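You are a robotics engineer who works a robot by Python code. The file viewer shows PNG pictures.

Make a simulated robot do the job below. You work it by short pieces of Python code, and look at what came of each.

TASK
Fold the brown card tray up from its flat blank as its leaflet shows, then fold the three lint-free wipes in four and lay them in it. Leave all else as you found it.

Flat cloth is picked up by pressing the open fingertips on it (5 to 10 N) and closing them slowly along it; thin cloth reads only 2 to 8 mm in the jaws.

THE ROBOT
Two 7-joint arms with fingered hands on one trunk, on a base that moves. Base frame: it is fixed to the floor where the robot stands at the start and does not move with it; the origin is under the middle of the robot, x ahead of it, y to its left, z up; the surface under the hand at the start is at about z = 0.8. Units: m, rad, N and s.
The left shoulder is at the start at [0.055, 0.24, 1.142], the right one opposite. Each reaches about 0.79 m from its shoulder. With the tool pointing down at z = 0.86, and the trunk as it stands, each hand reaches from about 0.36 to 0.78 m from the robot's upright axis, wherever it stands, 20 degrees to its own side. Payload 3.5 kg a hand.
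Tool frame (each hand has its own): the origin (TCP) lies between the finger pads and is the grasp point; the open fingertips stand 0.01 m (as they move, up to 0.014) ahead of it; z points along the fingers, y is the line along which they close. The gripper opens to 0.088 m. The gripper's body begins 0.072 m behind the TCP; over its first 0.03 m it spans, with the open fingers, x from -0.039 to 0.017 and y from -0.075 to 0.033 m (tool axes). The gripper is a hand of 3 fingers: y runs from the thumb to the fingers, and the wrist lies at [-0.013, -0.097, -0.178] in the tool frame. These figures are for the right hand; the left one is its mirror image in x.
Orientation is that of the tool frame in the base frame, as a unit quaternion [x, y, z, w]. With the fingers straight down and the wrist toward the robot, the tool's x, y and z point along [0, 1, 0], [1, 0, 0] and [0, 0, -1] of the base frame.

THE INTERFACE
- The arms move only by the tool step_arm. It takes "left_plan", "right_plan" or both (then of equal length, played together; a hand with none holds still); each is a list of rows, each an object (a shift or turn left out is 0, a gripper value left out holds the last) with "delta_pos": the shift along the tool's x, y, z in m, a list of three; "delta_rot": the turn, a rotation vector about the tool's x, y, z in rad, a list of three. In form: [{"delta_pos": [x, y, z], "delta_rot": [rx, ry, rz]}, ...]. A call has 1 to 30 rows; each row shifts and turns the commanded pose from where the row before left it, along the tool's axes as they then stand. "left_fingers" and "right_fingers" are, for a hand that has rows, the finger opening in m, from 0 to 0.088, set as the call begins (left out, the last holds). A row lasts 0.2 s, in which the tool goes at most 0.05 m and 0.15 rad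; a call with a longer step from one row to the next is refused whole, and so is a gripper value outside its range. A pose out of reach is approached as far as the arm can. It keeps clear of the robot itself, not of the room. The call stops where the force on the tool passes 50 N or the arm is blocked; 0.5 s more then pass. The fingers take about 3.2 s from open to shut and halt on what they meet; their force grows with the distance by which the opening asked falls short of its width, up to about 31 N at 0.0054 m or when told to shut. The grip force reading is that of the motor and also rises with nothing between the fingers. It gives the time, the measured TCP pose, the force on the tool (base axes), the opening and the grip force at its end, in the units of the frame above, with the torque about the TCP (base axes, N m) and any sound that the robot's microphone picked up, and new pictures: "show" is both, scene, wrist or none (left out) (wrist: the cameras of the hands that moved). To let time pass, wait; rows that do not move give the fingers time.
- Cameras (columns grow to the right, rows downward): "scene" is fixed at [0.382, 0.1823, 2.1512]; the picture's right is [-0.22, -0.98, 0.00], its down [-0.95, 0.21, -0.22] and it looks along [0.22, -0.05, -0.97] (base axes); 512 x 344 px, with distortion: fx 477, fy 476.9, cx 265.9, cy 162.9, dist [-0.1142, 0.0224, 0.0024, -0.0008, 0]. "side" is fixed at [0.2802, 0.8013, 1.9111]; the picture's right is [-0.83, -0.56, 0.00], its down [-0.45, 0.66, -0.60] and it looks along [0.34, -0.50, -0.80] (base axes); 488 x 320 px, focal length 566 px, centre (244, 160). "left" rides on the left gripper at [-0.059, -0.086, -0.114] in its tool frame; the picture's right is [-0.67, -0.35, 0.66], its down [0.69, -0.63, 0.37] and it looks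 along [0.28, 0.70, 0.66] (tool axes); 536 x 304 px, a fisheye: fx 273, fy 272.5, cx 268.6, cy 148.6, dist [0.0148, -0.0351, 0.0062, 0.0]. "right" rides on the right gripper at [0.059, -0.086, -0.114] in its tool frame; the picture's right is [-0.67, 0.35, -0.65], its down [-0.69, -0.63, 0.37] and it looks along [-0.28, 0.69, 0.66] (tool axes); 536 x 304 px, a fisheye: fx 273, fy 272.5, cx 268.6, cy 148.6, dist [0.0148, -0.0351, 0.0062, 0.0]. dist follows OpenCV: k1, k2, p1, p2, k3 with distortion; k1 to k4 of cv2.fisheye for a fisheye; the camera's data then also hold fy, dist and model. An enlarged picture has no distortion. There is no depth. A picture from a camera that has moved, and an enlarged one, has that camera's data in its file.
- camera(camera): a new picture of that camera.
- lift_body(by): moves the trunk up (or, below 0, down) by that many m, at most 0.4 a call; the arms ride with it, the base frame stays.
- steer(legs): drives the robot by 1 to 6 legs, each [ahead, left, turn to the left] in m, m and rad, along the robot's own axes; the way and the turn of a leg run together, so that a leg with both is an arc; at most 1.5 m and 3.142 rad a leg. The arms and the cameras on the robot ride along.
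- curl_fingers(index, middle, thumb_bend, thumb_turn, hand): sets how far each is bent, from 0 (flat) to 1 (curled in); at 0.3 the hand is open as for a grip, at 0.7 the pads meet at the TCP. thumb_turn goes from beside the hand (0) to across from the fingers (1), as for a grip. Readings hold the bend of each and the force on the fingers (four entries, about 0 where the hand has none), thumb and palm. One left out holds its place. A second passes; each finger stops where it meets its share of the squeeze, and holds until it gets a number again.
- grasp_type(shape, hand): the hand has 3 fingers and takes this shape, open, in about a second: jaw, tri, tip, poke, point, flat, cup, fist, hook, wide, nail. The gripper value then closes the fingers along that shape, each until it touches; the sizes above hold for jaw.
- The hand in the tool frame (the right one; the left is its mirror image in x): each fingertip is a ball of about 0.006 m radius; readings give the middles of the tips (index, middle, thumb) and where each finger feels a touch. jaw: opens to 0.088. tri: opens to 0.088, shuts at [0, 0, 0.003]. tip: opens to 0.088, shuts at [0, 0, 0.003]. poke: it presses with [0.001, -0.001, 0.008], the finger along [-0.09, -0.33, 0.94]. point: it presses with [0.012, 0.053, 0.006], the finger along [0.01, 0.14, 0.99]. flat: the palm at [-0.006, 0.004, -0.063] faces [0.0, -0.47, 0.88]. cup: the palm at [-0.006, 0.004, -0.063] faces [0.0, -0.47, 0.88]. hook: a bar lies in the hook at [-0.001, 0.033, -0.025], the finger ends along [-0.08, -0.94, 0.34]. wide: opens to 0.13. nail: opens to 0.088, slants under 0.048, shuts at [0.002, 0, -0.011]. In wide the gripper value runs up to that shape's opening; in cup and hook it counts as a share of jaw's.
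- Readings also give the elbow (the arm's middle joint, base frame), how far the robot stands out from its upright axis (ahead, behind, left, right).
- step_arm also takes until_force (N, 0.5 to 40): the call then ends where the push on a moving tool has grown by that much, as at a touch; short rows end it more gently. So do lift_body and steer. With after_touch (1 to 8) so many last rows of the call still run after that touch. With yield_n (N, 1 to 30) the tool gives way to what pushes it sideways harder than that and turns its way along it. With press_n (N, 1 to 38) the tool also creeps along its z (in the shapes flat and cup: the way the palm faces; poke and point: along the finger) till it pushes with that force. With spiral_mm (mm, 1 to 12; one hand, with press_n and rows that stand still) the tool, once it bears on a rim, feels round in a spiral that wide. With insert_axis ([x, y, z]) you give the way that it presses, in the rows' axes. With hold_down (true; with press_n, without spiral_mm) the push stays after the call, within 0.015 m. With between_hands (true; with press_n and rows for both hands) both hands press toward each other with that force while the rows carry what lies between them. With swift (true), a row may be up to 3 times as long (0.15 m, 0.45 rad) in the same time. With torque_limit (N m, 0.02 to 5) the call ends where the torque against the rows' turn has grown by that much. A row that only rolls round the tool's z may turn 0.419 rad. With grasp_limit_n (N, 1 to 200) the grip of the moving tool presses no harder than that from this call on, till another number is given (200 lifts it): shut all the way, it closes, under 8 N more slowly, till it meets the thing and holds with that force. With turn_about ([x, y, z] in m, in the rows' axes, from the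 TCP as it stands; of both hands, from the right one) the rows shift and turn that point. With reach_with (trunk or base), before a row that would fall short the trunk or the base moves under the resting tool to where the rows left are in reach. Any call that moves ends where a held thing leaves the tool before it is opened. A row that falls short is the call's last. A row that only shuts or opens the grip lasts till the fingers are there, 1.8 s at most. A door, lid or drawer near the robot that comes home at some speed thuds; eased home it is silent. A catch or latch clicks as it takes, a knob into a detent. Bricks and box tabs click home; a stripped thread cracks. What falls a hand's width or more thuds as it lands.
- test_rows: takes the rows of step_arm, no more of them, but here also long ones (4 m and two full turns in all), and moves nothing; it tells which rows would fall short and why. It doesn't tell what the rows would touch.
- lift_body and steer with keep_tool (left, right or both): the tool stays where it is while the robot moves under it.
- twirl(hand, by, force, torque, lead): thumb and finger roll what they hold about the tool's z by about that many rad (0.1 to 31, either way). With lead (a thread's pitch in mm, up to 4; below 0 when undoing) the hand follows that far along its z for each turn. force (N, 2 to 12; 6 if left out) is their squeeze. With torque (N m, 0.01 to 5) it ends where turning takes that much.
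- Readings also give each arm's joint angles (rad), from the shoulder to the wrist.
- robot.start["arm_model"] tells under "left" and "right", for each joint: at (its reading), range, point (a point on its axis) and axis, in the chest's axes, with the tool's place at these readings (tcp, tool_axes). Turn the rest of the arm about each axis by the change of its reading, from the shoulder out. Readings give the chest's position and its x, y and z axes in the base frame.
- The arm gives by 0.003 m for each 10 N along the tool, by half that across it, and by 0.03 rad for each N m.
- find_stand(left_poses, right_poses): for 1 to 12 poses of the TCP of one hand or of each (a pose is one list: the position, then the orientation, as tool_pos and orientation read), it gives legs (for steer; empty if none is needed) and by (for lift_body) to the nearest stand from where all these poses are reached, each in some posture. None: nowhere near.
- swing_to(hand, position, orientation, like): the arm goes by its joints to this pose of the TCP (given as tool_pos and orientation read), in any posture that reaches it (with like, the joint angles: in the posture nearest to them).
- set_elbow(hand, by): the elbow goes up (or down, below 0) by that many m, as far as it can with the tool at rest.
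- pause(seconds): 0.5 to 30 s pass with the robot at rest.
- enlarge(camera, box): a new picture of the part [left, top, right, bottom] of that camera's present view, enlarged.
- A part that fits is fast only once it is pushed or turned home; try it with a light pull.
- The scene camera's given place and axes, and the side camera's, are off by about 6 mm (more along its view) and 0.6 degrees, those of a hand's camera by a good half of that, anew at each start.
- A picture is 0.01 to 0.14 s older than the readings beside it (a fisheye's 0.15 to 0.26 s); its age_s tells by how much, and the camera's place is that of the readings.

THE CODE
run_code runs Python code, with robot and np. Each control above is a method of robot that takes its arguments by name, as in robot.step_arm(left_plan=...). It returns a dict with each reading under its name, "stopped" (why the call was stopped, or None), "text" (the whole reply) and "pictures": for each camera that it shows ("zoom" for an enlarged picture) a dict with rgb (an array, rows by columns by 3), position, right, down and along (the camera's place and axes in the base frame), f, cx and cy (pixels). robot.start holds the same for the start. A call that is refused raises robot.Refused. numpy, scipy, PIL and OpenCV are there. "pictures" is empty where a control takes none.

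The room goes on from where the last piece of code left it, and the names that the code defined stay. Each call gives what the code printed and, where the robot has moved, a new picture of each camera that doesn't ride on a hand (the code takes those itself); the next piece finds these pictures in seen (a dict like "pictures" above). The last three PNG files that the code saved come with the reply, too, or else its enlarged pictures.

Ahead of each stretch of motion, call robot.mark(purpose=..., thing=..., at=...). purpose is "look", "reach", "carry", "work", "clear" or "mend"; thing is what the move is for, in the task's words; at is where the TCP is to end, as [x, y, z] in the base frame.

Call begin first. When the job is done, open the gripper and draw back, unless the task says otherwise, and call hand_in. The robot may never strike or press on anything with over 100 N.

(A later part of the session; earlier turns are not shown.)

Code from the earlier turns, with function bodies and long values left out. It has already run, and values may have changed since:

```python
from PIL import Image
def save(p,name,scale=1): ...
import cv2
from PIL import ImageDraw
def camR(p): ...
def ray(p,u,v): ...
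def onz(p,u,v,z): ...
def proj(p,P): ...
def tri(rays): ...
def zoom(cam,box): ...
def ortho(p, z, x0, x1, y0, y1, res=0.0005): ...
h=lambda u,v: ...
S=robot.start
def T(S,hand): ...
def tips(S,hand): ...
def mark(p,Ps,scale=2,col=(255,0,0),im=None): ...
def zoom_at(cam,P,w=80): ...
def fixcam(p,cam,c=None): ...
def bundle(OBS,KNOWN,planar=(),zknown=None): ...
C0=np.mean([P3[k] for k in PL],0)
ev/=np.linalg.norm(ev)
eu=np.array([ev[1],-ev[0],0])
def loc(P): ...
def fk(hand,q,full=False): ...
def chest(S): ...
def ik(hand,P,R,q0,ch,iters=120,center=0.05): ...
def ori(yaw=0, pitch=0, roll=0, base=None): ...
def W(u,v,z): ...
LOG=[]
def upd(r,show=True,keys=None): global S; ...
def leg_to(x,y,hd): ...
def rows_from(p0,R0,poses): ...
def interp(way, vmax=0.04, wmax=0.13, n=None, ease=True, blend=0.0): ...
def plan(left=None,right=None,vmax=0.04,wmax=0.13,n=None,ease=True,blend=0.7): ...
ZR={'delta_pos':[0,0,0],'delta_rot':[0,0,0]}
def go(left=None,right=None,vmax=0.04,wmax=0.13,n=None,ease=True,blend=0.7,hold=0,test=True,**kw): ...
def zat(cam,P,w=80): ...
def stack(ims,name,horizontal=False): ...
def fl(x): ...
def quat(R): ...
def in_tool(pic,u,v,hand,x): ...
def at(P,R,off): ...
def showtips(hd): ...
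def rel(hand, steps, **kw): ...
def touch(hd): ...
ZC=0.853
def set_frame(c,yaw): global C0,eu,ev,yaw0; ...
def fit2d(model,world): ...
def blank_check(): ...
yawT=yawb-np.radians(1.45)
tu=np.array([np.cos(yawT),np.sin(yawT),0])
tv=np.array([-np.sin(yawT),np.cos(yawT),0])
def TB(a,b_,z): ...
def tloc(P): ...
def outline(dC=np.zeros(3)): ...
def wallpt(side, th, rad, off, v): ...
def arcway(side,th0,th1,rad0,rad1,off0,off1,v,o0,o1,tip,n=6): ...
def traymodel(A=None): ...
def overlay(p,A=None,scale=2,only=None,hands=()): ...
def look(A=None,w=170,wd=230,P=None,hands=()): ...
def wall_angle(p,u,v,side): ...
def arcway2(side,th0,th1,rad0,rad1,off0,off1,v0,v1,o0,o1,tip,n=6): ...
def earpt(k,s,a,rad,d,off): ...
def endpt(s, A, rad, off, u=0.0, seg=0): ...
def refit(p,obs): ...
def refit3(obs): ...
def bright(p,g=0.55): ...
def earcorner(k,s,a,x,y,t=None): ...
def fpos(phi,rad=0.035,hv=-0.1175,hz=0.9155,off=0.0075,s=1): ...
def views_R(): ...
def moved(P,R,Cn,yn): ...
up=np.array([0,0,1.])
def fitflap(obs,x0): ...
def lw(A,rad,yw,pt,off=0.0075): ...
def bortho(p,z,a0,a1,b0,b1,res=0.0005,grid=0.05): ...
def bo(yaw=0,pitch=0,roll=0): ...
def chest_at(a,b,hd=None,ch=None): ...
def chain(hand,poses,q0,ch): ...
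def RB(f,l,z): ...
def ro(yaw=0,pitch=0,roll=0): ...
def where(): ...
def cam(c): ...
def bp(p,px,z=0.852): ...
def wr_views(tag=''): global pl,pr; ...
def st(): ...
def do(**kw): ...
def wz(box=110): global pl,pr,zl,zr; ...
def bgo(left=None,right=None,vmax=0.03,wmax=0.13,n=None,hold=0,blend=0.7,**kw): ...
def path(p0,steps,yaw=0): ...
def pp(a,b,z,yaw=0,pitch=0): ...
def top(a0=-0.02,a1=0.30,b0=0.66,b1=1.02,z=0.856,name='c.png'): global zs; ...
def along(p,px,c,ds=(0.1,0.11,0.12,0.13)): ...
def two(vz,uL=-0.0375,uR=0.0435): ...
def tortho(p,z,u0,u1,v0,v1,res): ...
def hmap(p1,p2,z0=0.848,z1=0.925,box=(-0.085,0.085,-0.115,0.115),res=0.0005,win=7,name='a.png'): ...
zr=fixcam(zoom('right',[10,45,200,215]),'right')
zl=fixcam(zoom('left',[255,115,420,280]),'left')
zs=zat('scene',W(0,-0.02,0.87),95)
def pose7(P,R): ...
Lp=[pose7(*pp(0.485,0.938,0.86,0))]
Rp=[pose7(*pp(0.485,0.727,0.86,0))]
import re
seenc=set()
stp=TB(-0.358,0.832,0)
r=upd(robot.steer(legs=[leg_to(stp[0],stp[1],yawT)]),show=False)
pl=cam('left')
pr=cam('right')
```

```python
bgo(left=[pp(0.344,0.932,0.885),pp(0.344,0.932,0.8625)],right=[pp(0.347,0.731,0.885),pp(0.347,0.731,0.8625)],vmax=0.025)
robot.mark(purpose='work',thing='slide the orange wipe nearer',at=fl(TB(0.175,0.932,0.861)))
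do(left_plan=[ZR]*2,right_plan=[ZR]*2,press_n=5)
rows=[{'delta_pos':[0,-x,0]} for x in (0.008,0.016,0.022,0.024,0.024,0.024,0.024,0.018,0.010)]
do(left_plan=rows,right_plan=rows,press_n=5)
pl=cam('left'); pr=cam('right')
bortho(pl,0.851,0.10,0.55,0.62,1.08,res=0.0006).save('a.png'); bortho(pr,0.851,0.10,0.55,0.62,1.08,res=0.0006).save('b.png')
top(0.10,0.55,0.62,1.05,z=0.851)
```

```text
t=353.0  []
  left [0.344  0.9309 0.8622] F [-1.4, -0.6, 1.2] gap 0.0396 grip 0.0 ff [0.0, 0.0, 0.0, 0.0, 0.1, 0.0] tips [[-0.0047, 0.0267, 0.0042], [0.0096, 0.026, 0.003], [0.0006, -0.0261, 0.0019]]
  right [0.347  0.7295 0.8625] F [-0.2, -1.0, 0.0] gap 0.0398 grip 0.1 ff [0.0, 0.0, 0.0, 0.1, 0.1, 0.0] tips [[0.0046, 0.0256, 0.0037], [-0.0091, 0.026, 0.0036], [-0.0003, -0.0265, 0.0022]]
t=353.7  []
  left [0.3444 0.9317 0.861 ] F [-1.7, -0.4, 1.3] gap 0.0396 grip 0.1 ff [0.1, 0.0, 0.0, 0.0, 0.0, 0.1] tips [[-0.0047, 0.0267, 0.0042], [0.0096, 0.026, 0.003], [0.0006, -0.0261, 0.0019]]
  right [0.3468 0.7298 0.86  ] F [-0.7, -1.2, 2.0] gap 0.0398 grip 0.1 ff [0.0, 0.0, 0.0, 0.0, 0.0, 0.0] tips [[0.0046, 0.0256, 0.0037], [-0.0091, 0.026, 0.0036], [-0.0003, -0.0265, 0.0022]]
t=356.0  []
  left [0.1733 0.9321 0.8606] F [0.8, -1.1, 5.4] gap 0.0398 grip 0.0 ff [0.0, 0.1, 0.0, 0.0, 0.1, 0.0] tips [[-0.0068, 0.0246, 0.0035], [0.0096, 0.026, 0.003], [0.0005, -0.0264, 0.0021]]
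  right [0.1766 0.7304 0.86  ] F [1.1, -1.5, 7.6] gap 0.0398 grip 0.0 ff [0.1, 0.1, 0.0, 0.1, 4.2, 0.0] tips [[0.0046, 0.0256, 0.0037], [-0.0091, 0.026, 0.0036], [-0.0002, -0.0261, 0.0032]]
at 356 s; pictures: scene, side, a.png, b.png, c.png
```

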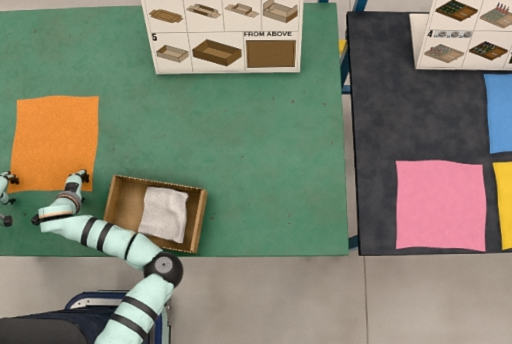

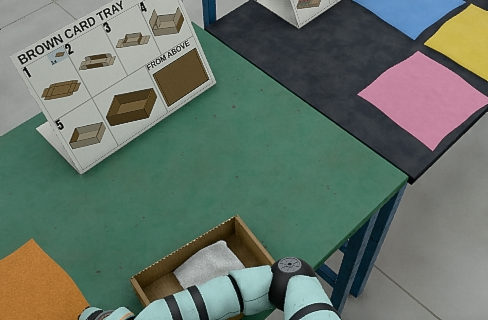

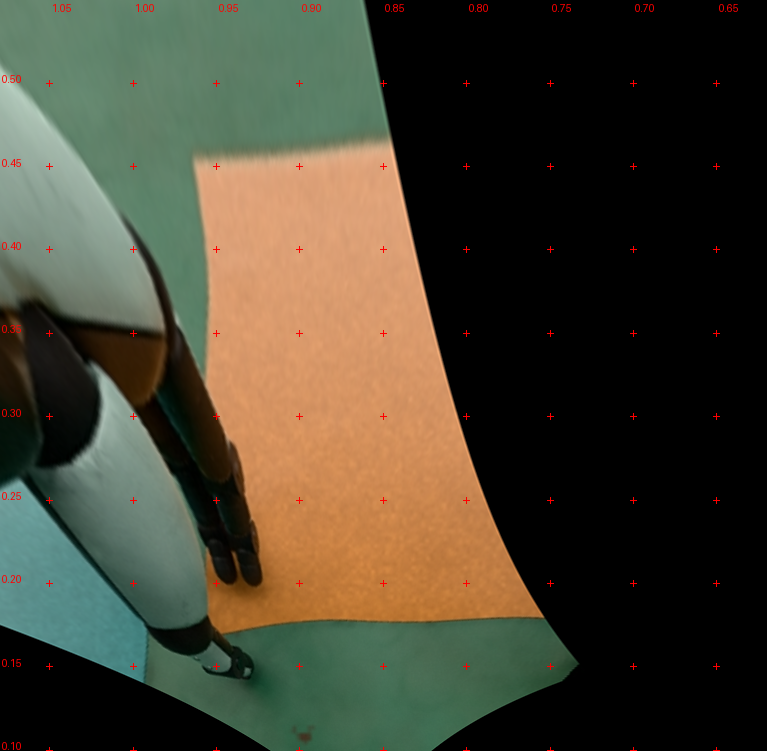

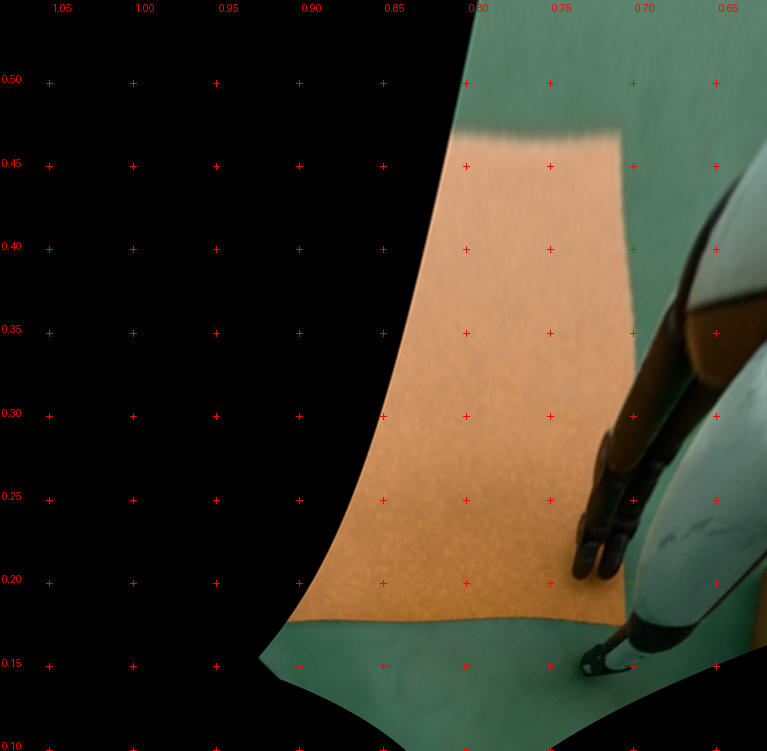

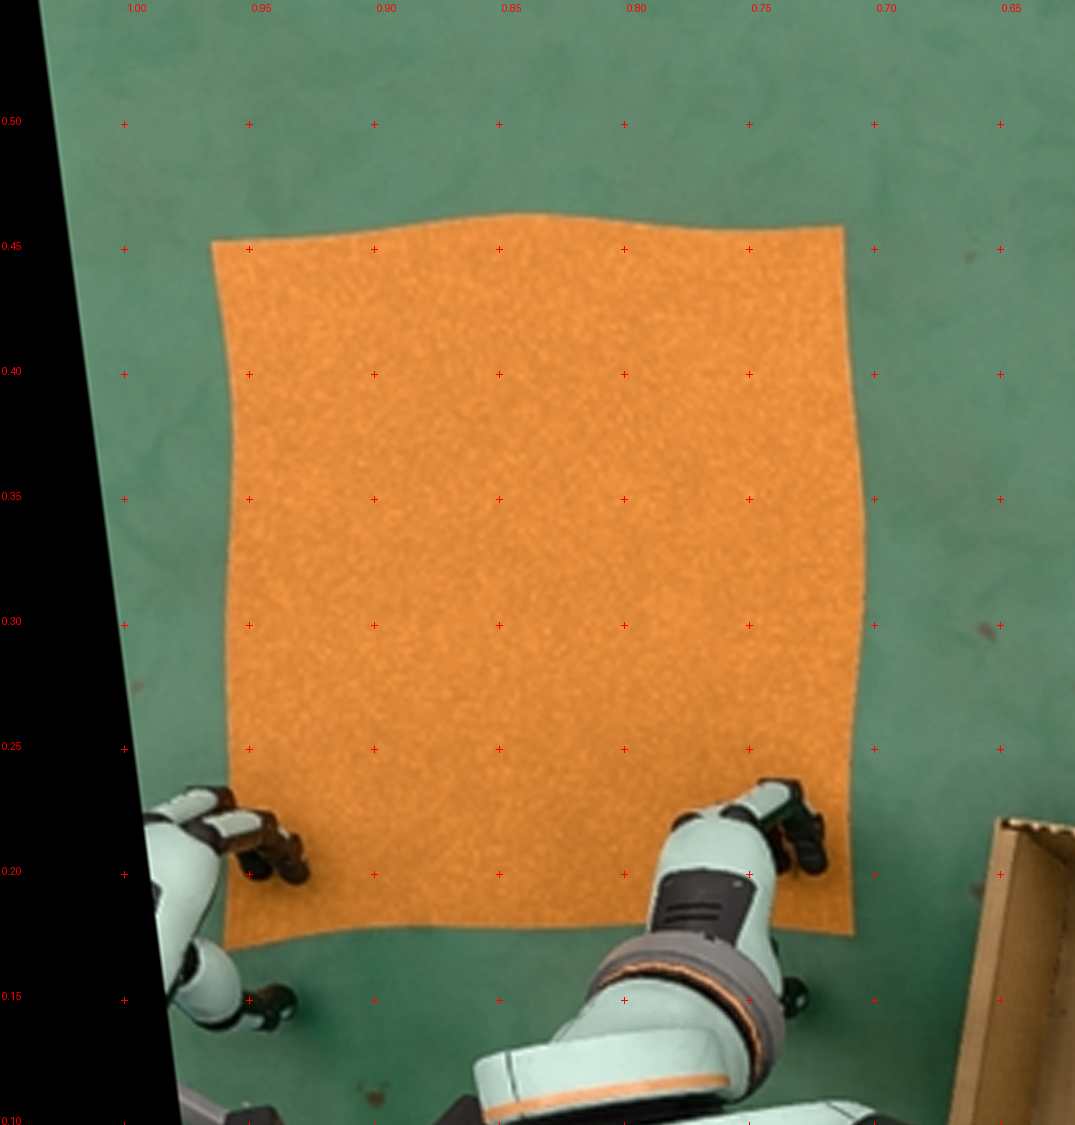

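```python
def pinch(gap_rows=8,n0=3):
    do(left_plan=[ZR]*n0,right_plan=[ZR]*n0,press_n=6)
    do(left_plan=[ZR]*gap_rows,right_plan=[ZR]*gap_rows,press_n=6,left_fingers=0,right_fingers=0,grasp_limit_n=15)
robot.mark(purpose='reach',thing='midline of the orange wipe',at=fl(TB(0.319,0.936,0.861)))
bgo(left=[pp(0.18,0.932,0.885),pp(0.31,0.936,0.888),pp(0.319,0.936,0.8645)],right=[pp(0.183,0.73,0.885),pp(0.314,0.723,0.888),pp(0.323,0.723,0.8645)],vmax=0.03,blend=0.4)
robot.mark(purpose='work',thing='first fold of the orange wipe',at=fl(TB(0.10,0.936,0.885)))
pinch()
top(0.10,0.55,0.62,1.05,z=0.851,name='c.png')
bgo(left=[pp(0.319,0.936,1.015)],right=[pp(0.323,0.723,1.015)],vmax=0.025)
pl=cam('left'); pr=cam('right'); save(pr,'a.png',2); save(zat('scene',TB(0.3,0.83,0.94),150),'b.png',2)
```

```text
t=358.2  []
  left [0.3194 0.9364 0.8609] F [-1.4, -1.8, 3.5] gap 0.0397 grip 0.1 ff [0.0, 0.0, 0.0, 0.1, 0.0, 0.1] tips [[-0.0049, 0.0266, 0.0035], [0.0096, 0.026, 0.003], [0.0005, -0.0264, 0.0021]]
  right [0.3227 0.7232 0.8605] F [0.3, -0.3, 0.2] gap 0.0407 grip 0.1 ff [0.0, 0.0, 0.0, 0.0, 0.0, 0.0] tips [[0.0046, 0.0256, 0.0037], [-0.0091, 0.026, 0.0036], [0.0005, -0.0271, 0.0023]]
t=359.3  []
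  left [0.3194 0.9362 0.8606] F [-1.2, -0.7, 5.4] gap 0.0398 grip 0.1 ff [0.0, 0.0, 0.0, 0.0, 0.0, 0.1] tips [[-0.0046, 0.0257, 0.0035], [0.0096, 0.026, 0.003], [0.0005, -0.0264, 0.0021]]
  right [0.3229 0.7234 0.86  ] F [0.6, -0.5, 6.4] gap 0.0404 grip 0.0 ff [0.0, 0.0, 0.1, 0.0, 0.1, 0.0] tips [[0.0046, 0.0256, 0.0037], [-0.0091, 0.026, 0.0036], [0.0005, -0.0271, 0.0023]]
t=363.1  []
  left [0.319  0.9357 0.8616] F [-0.9, -1.1, 6.0] gap 0.0 grip 15.4 ff [0.0, 0.1, 0.1, 0.0, 0.0, 0.0] tips [[-0.0057, 0.0006, 0.0026], [0.0065, -0.0006, 0.004], [-0.0008, -0.008, 0.003]]
  right [0.3222 0.7237 0.8611] F [0.5, -0.4, 6.2] gap 0.0 grip 14.4 ff [0.0, 0.0, 0.0, 0.0, 0.1, 0.1] tips [[0.0055, 0.0016, 0.0027], [-0.0073, 0.0027, 0.0034], [-0.0007, -0.0064, 0.0034]]
t=365.2  []
  left [0.3199 0.937  1.0124] F [-0.2, 0.2, 0.1] gap 0.0 grip 14.7 ff [0.0, 0.1, 0.1, 0.1, 0.0, 0.0] tips [[-0.0057, 0.0006, 0.0026], [0.0065, -0.0006, 0.004], [-0.0008, -0.008, 0.003]]
  right [0.3235 0.7225 1.0125] F [-0.9, -0.8, -3.4] gap 0.0 grip 15.4 ff [0.0, 0.1, 0.1, 0.0, 0.1, 0.0] tips [[0.0055, 0.0016, 0.0027], [-0.0082, 0.0024, 0.003], [-0.0007, -0.0064, 0.0034]]
at 366 s; pictures: scene, side, c.png, a.png, b.png
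```

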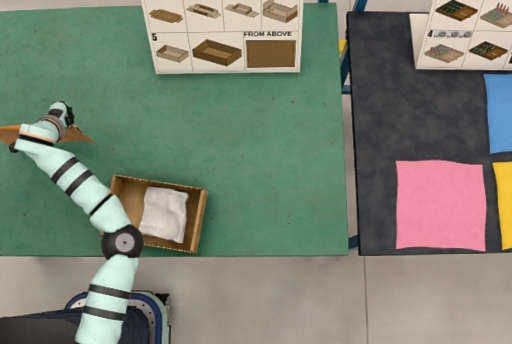

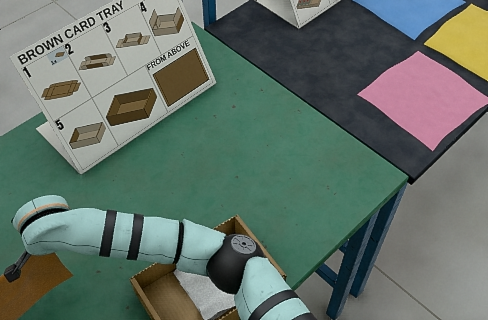

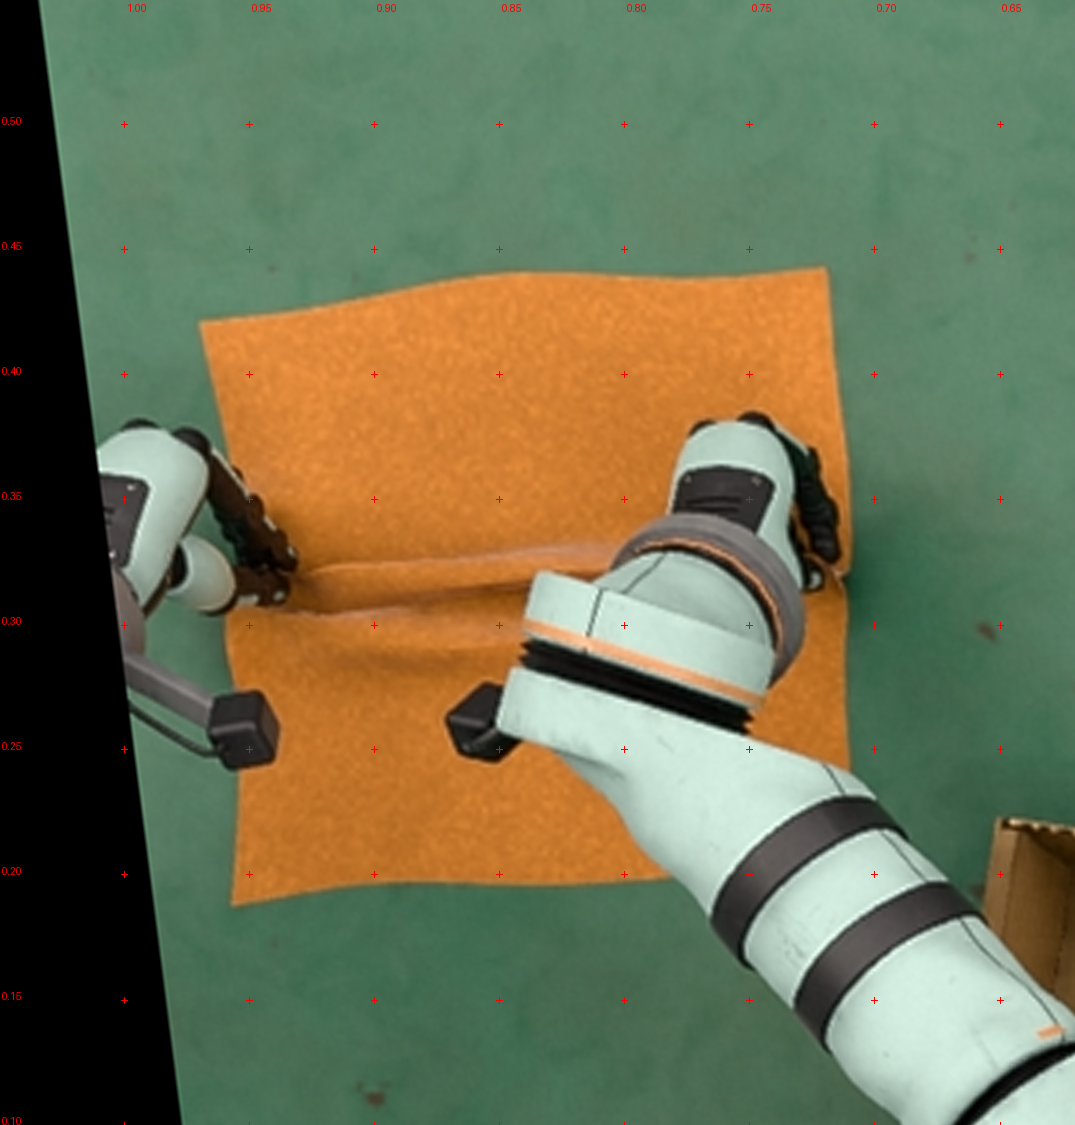

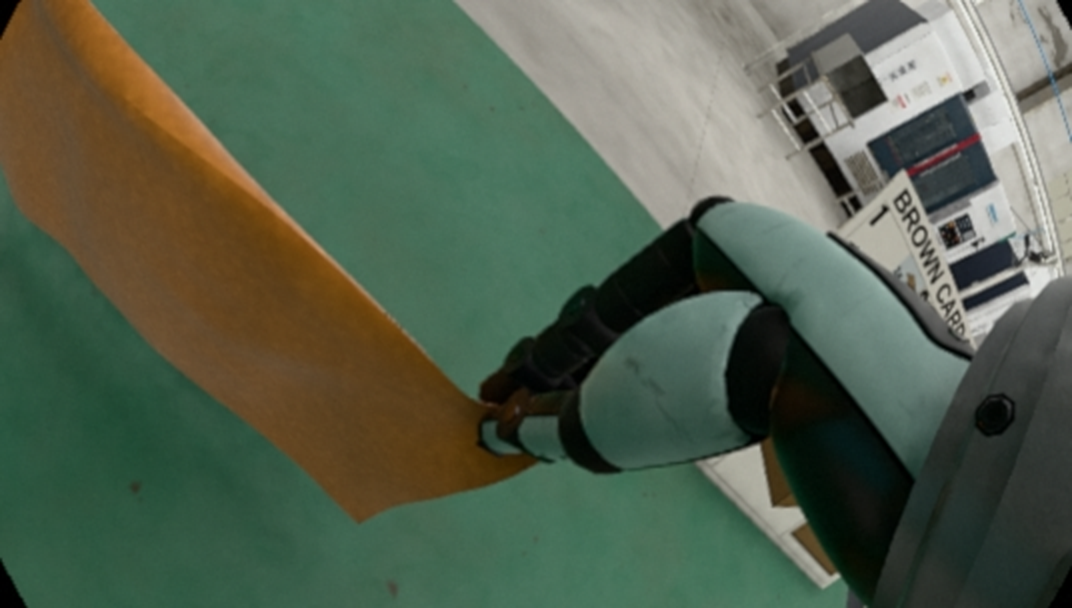

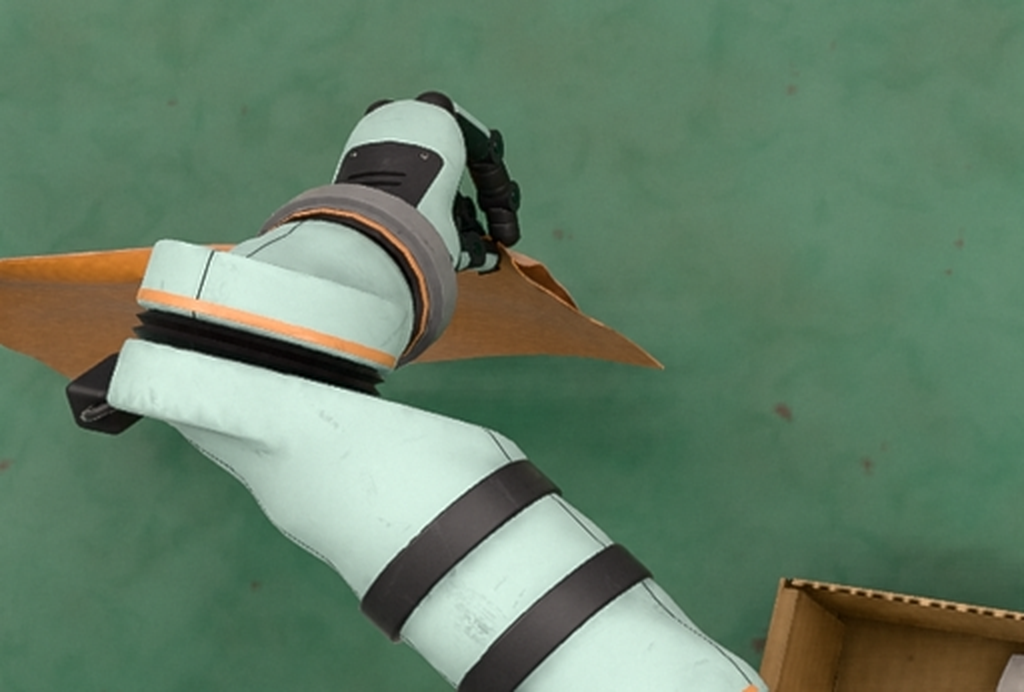

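```python
zs=zat('scene',TB(0.3,0.83,0.94),150)
P,e=tri([ray(pr,*h(360,521)),ray(zs,*h(663,367))]); print('corner',tloc(P).round(4),e)
zd=zat('side',TB(0.31,0.74,0.92),110); save(bright(zd,0.7),'c.png',2)
save(pl,'a.png',2)
```

```text
corner [0.3086 0.6979 0.8816] [np.float64(0.0008124512273850823), np.float64(0.0008124512273848622)]
at 366 s; pictures: c.png, a.png
```

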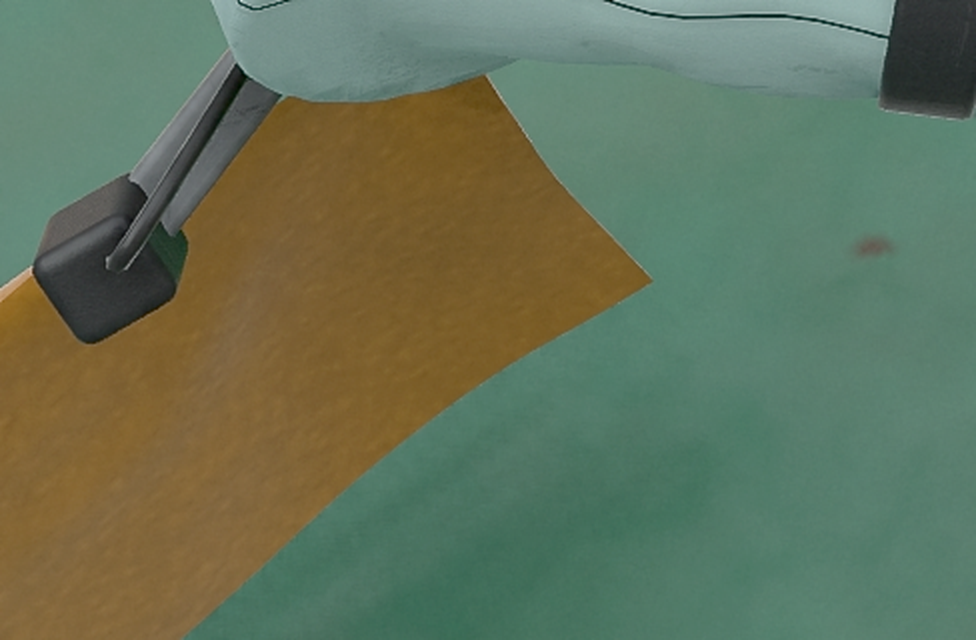

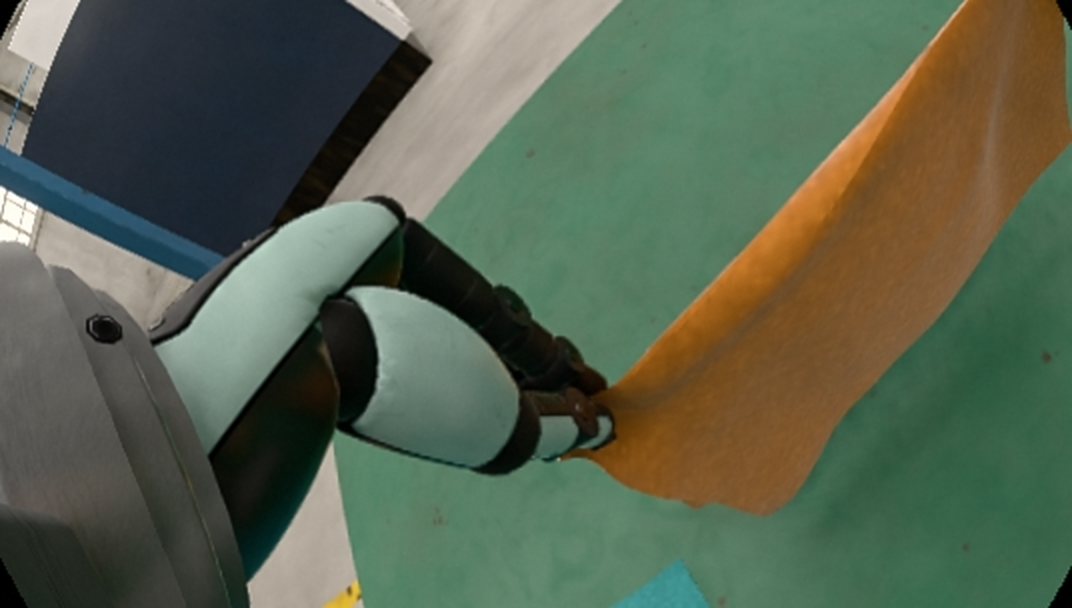

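```python
prof=[(-0.02,0.985,3),(-0.06,0.974,10),(-0.10,0.955,18),(-0.15,0.92,28),(-0.19,0.892,36),(-0.218,0.881,40)]
def lay(aL,bL,aR,bR,prof):
    return [pp(aL+d,bL,z,0,pt) for d,z,pt in prof],[pp(aR+d,bR,z,0,pt) for d,z,pt in prof]
wl,wr=lay(0.320,0.937,0.323,0.7225,prof)
bgo(left=wl,right=wr,vmax=0.02,wmax=0.08,blend=0.5)
wr_views(); top(0.02,0.32,0.66,1.02,z=0.853)
```

```text
t=370.4  []
  left [0.1021 0.9368 0.8801] F [0.1, -1.0, 0.7] gap 0.0 grip 14.8 ff [0.0, 0.0, 0.1, 0.0, 0.0, 0.0] tips [[-0.0057, 0.0006, 0.0026], [0.0065, -0.0012, 0.0037], [-0.0013, -0.0089, 0.0047]]
  right [0.1053 0.722  0.8804] F [-1.0, 0.2, -0.5] gap 0.0 grip 15.2 ff [0.0, 0.0, 0.0, 0.0, 0.0, 0.0] tips [[0.0056, 0.0007, 0.0029], [-0.0088, 0.0025, 0.0027], [-0.0014, -0.007, 0.0042]]
at 371 s; pictures: scene, side, a.png, b.png, c.png
```

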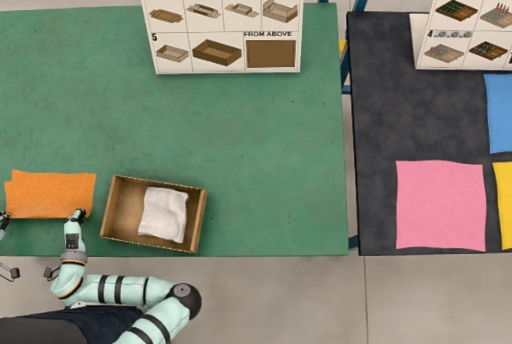

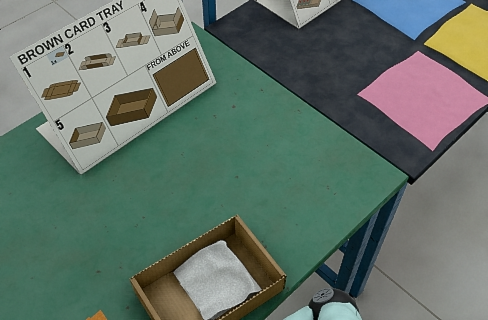

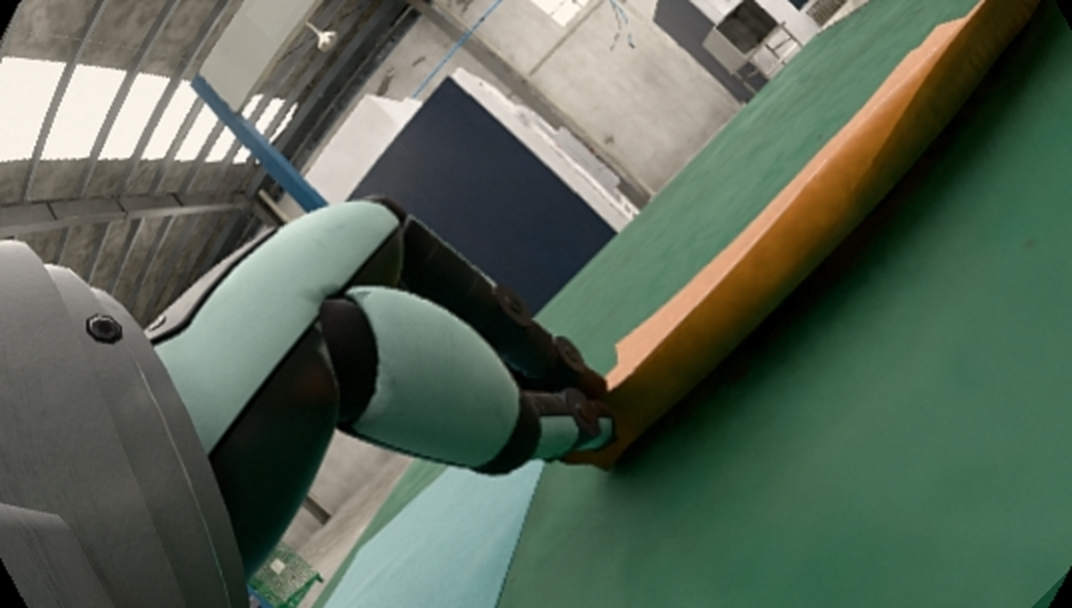

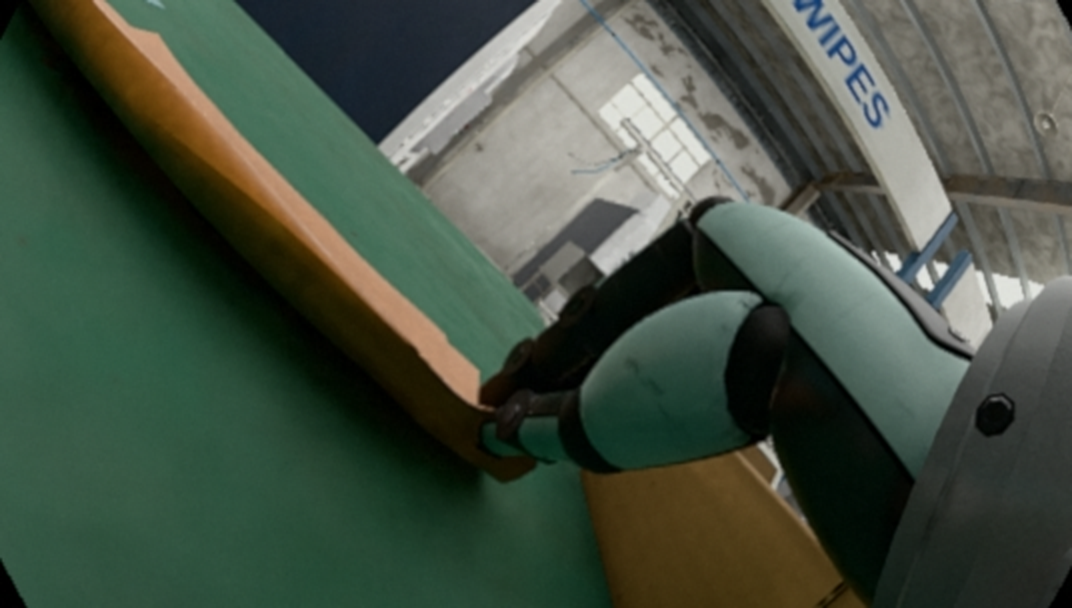

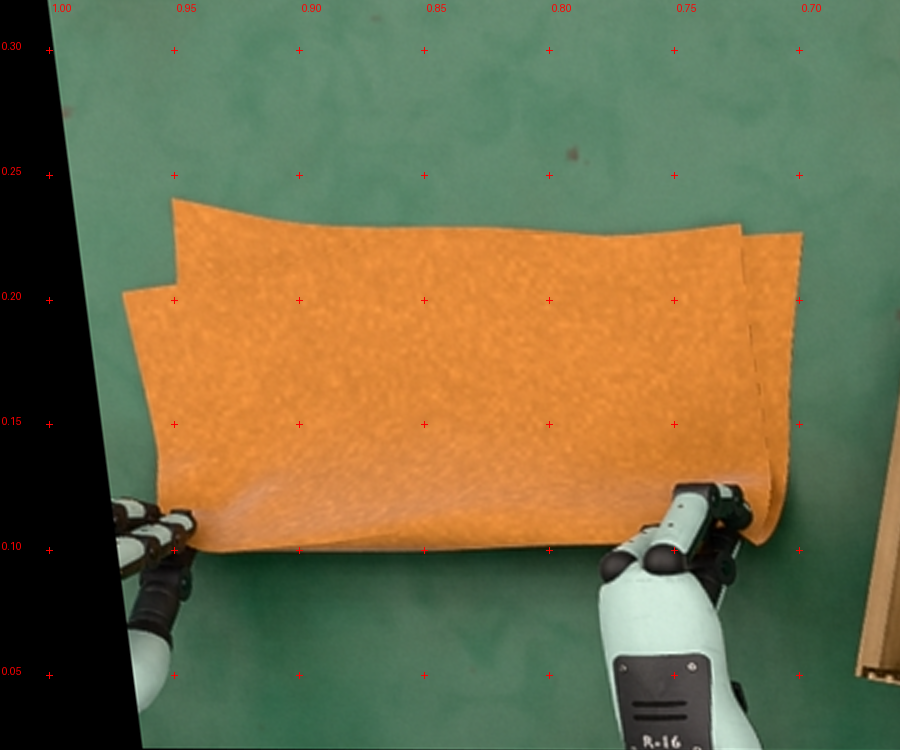

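```python
robot.mark(purpose='clear',thing='orange wipe',at=fl(TB(0.09,0.94,0.93)))
pl_=plan([pp(0.078,0.937,0.886,0,38),pp(0.10,0.94,0.93,0,15)],[pp(0.081,0.722,0.886,0,38),pp(0.10,0.722,0.93,0,15)],vmax=0.02,blend=0.4)
for k in pl_: pl_[k]=[ZR]*3+pl_[k]
print(robot.test_rows(**pl_)['text'][:200])
do(**pl_,left_fingers=0.024,right_fingers=0.024)
wr_views(); top(0.02,0.32,0.66,1.02,z=0.853)
```

```text
every row is in reach
left fingertips at the last pose, as now bent (base frame): [[0.678, 0.859, 0.927], [0.679, 0.87, 0.926], [0.67, 0.865, 0.924]]
right fingertips at the last pose, as now bent (ba
t=373.6  []
  left [0.1005 0.9403 0.9299] F [0.3, -0.1, 1.0] gap 0.025 grip 0.1 ff [0.0, 0.0, 0.0, 0.0, 0.0, 0.0] tips [[-0.0047, 0.018, 0.0032], [0.009, 0.0177, 0.0035], [0.0001, -0.0195, 0.0026]]
  right [0.1    0.7219 0.9298] F [-1.3, 0.0, -1.6] gap 0.0238 grip 0.0 ff [0.0, 0.0, 0.0, 0.0, 0.0, 0.0] tips [[0.0047, 0.018, 0.0032], [-0.0095, 0.0184, 0.0028], [-0.0006, -0.0187, 0.0017]]
at 374 s; pictures: scene, side, a.png, b.png, c.png
```

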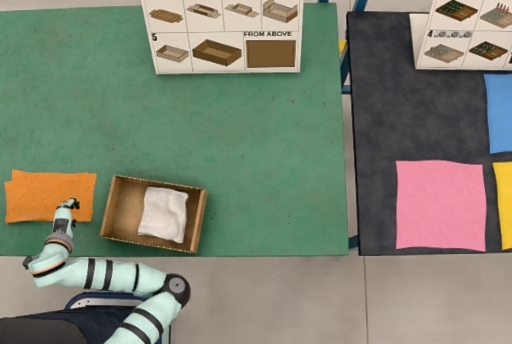

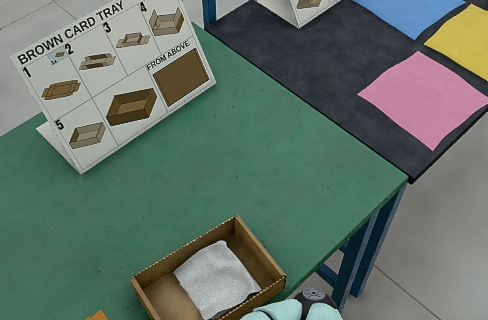

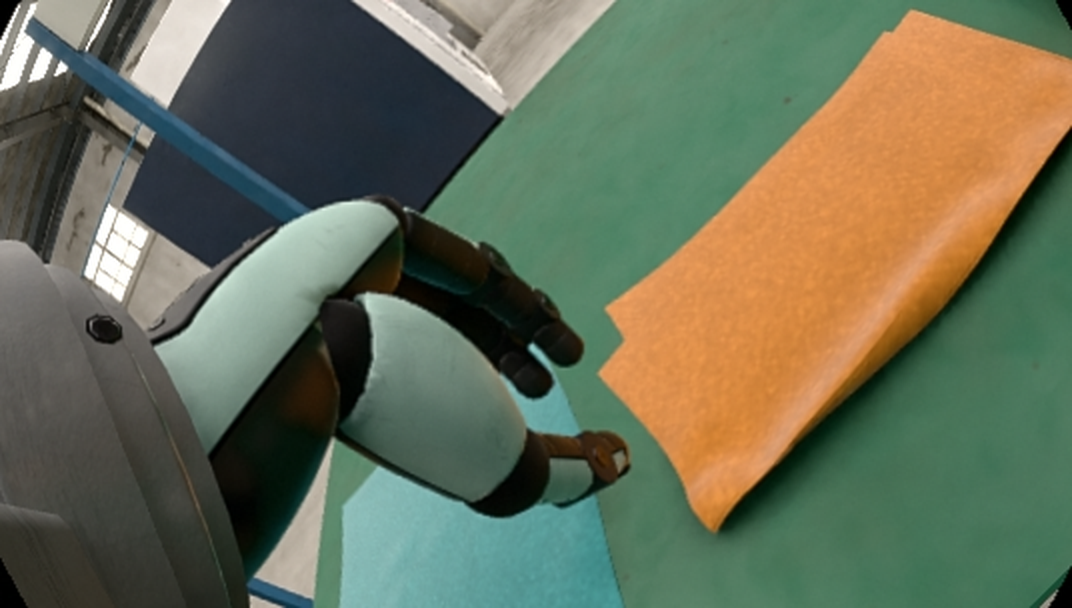

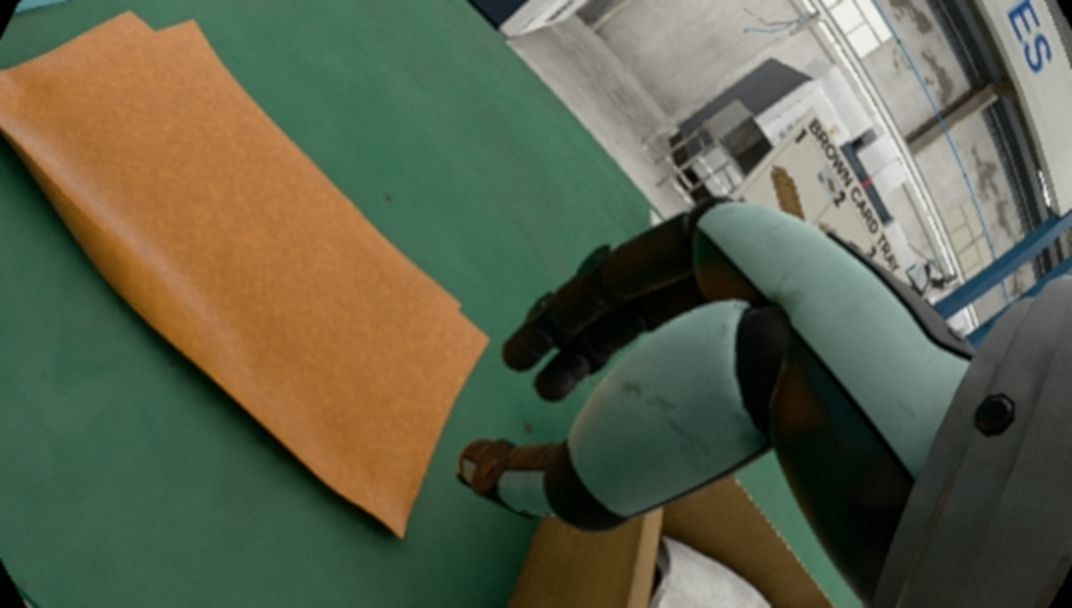

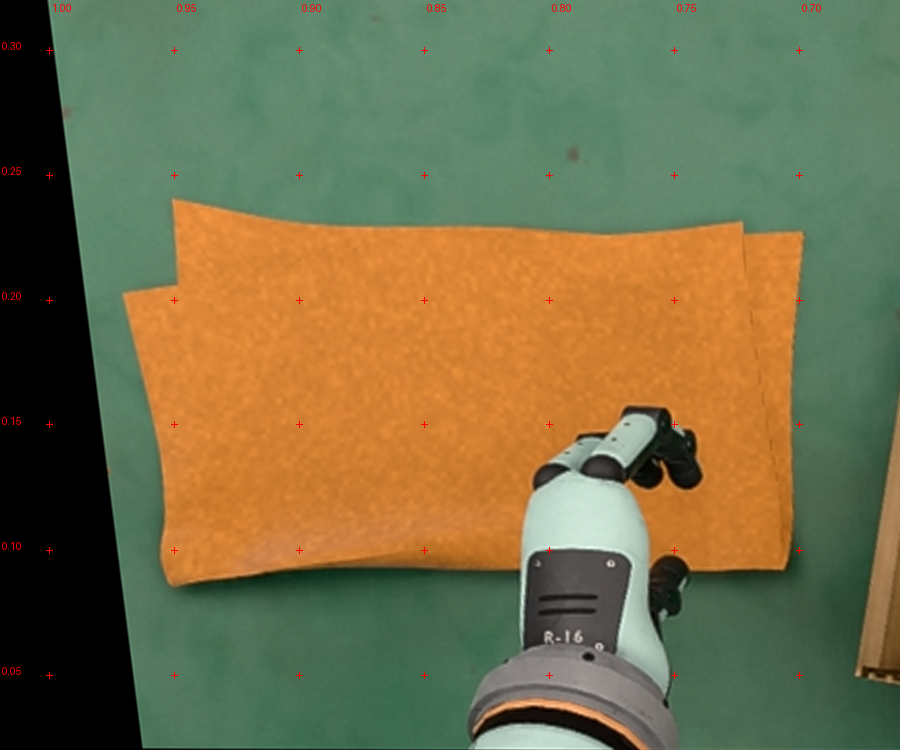

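```python
print('left cam: top corner',bp(pl,(598,373),0.852),'bottom corner',bp(pl,(606,308),0.851),'notch',bp(pl,(623,342),0.852))
print('right cam: top corner',bp(pr,(129,12),0.852),'bottom corner',bp(pr,(193,19),0.851))
for r_ in (3,-3): print(r_,(bo(0,-3,r_)@np.array([[-0.005,0.002,0.003],[0.009,0.002,0.003],[0,-0.006,0.003]]).T)[2])
bortho(pl,0.852,0.14,0.28,0.90,1.04,res=0.0002,grid=0.01).save('a.png')
```

```text
left cam: top corner [0.2011, 0.9685] bottom corner [0.2408, 0.9488] notch [0.2059, 0.9483]
right cam: top corner [0.2003, 0.9689] bottom corner [0.2421, 0.9524]
3 [-0.0034 -0.0026 -0.0027]
-3 [-0.0028 -0.0036 -0.0027]
at 374 s; pictures: a.png
```

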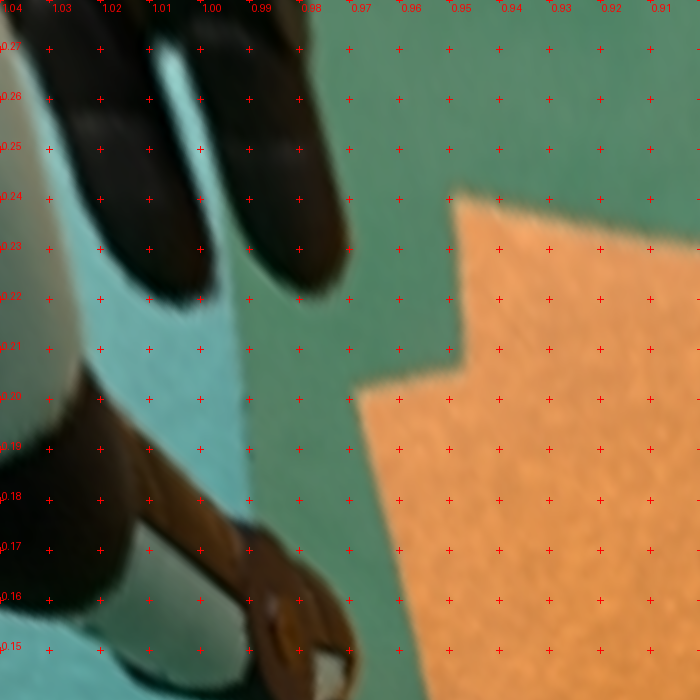

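```python
Rr_=bo(0,-3,3)
robot.mark(purpose='mend',thing='top corner of the orange wipe',at=fl(TB(0.225,0.956,0.861)))
bgo(left=[(TB(0.185,0.966,0.895),Rr_),(TB(0.194,0.967,0.864),Rr_)],vmax=0.02,left_fingers=0,grasp_limit_n=10)
print([tloc(t).round(4) for t in tips(S,'left')])
ti=tloc(tips(S,'left')[0]); d=np.array([0.196,0.962])-ti[:2]; print('corr',d)
R_=T(S,'left')[1]
def brow(R_,da,db,dz=0): return {'delta_pos':fl(R_.T@(da*tu+db*tv+dz*up))}
do(left_plan=[brow(R_,d[0],d[1],-0.002)]+[ZR]*3,press_n=5)
print([tloc(t).round(4) for t in tips(S,'left')])
do(left_plan=[brow(R_,0.031/6,-0.0115/6)]*6,press_n=5)
pl=cam('left'); save(pl,'a.png',2); top(0.02,0.32,0.66,1.02,z=0.853)
```

```text
t=375.7  []
  left [0.194  0.9665 0.8635] F [-0.8, -0.1, 0.9] gap 0.0 grip 2.8 ff [0.1, 0.0, 0.0, 0.0, 0.0, 0.1] tips [[-0.0054, 0.004, 0.0026], [0.01, 0.002, 0.0025], [0.0004, -0.0046, 0.0018]]
  right [0.1002 0.7219 0.93  ] F [-1.2, -0.4, -1.7] gap 0.0238 grip 0.0 ff [0.1, 0.0, 0.0, 0.1, 0.0, 0.0] tips [[0.0047, 0.018, 0.0032], [-0.0095, 0.0184, 0.0028], [-0.0006, -0.0187, 0.0017]]
[array([0.1979, 0.9612, 0.8604]), array([0.196 , 0.9766, 0.8614]), array([0.1893, 0.967 , 0.862 ])]
corr [-0.0019  0.0008]
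t=376.7  []
  left [0.1919 0.9679 0.8605] F [0.4, -0.1, 4.0] gap 0.0 grip 10.0 ff [0.0, 0.0, 0.1, 0.0, 0.0, 0.0] tips [[-0.0055, 0.0031, 0.003], [0.0086, -0.0014, 0.0029], [-0.0006, -0.0019, 0.002]]
  right [0.0999 0.722  0.9301] F [-1.1, -0.3, -1.6] gap 0.0238 grip 0.1 ff [0.1, 0.0, 0.0, 0.0, 0.0, 0.0] tips [[0.0047, 0.018, 0.0032], [-0.0095, 0.0184, 0.0028], [-0.0006, -0.0187, 0.0017]]
[array([0.1948, 0.9625, 0.8571]), array([0.1904, 0.9766, 0.8581]), array([0.1899, 0.9674, 0.8586])]
t=378.4  []
  left [0.2227 0.9561 0.8597] F [-2.0, 1.0, 6.8] gap 0.0 grip 10.0 ff [0.0, 0.0, 0.1, 0.0, 0.0, 0.1] tips [[-0.006, 0.0018, 0.0021], [0.0086, -0.0014, 0.0029], [0.0002, -0.0023, 0.0023]]
  right [0.0996 0.7218 0.9303] F [-1.3, -0.4, -1.6] gap 0.0238 grip 0.0 ff [0.1, 0.0, 0.1, 0.1, 0.1, 0.0] tips [[0.0047, 0.018, 0.0032], [-0.0095, 0.0184, 0.0028], [-0.0006, -0.0187, 0.0017]]
at 378 s; pictures: scene, side, a.png, c.png
```

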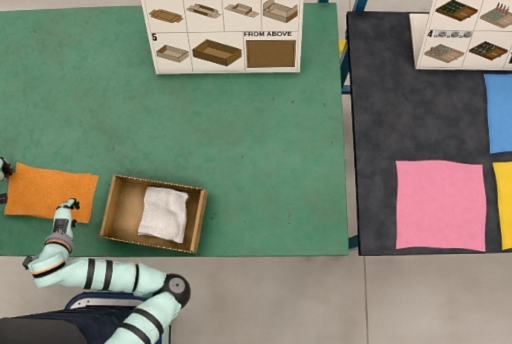

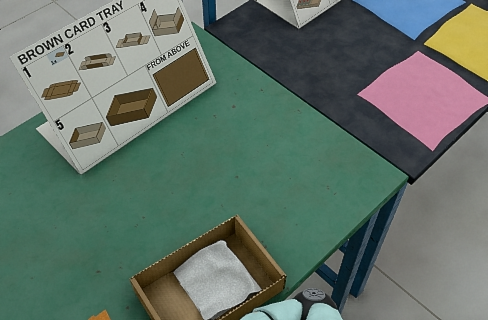

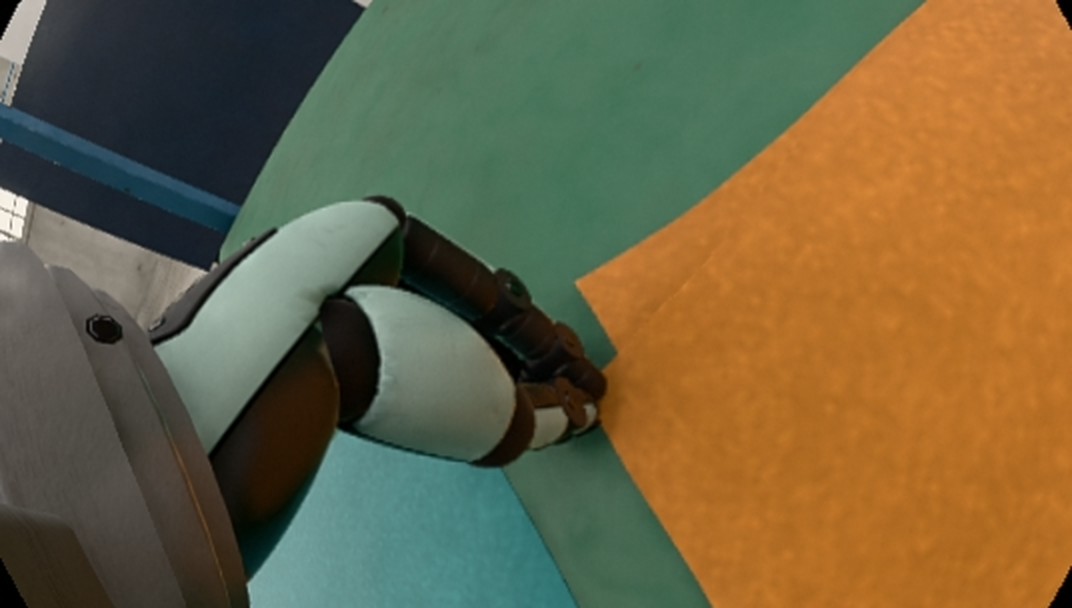

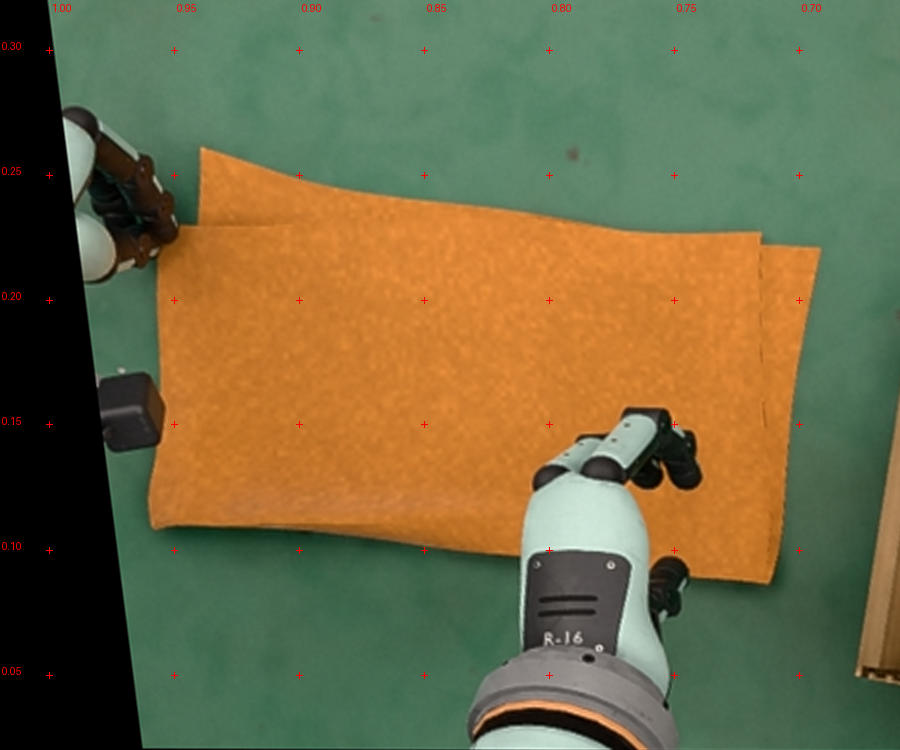

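```python
zl=fixcam(zoom('left',[260,120,350,220]),'left')
bortho(zl,0.851,0.19,0.28,0.89,0.99,res=0.00012,grid=0.01).save('a.png')
print(bp(pl,(576,281),0.851),bp(pl,(617,353),0.852),[tloc(t).round(4) for t in tips(S,'left')])
```

```text
[0.2624, 0.9369] [0.2302, 0.9387] [array([0.2244, 0.9502, 0.8572]), array([0.2212, 0.9648, 0.8573]), array([0.2203, 0.9564, 0.8575])]
at 378 s; pictures: a.png
```

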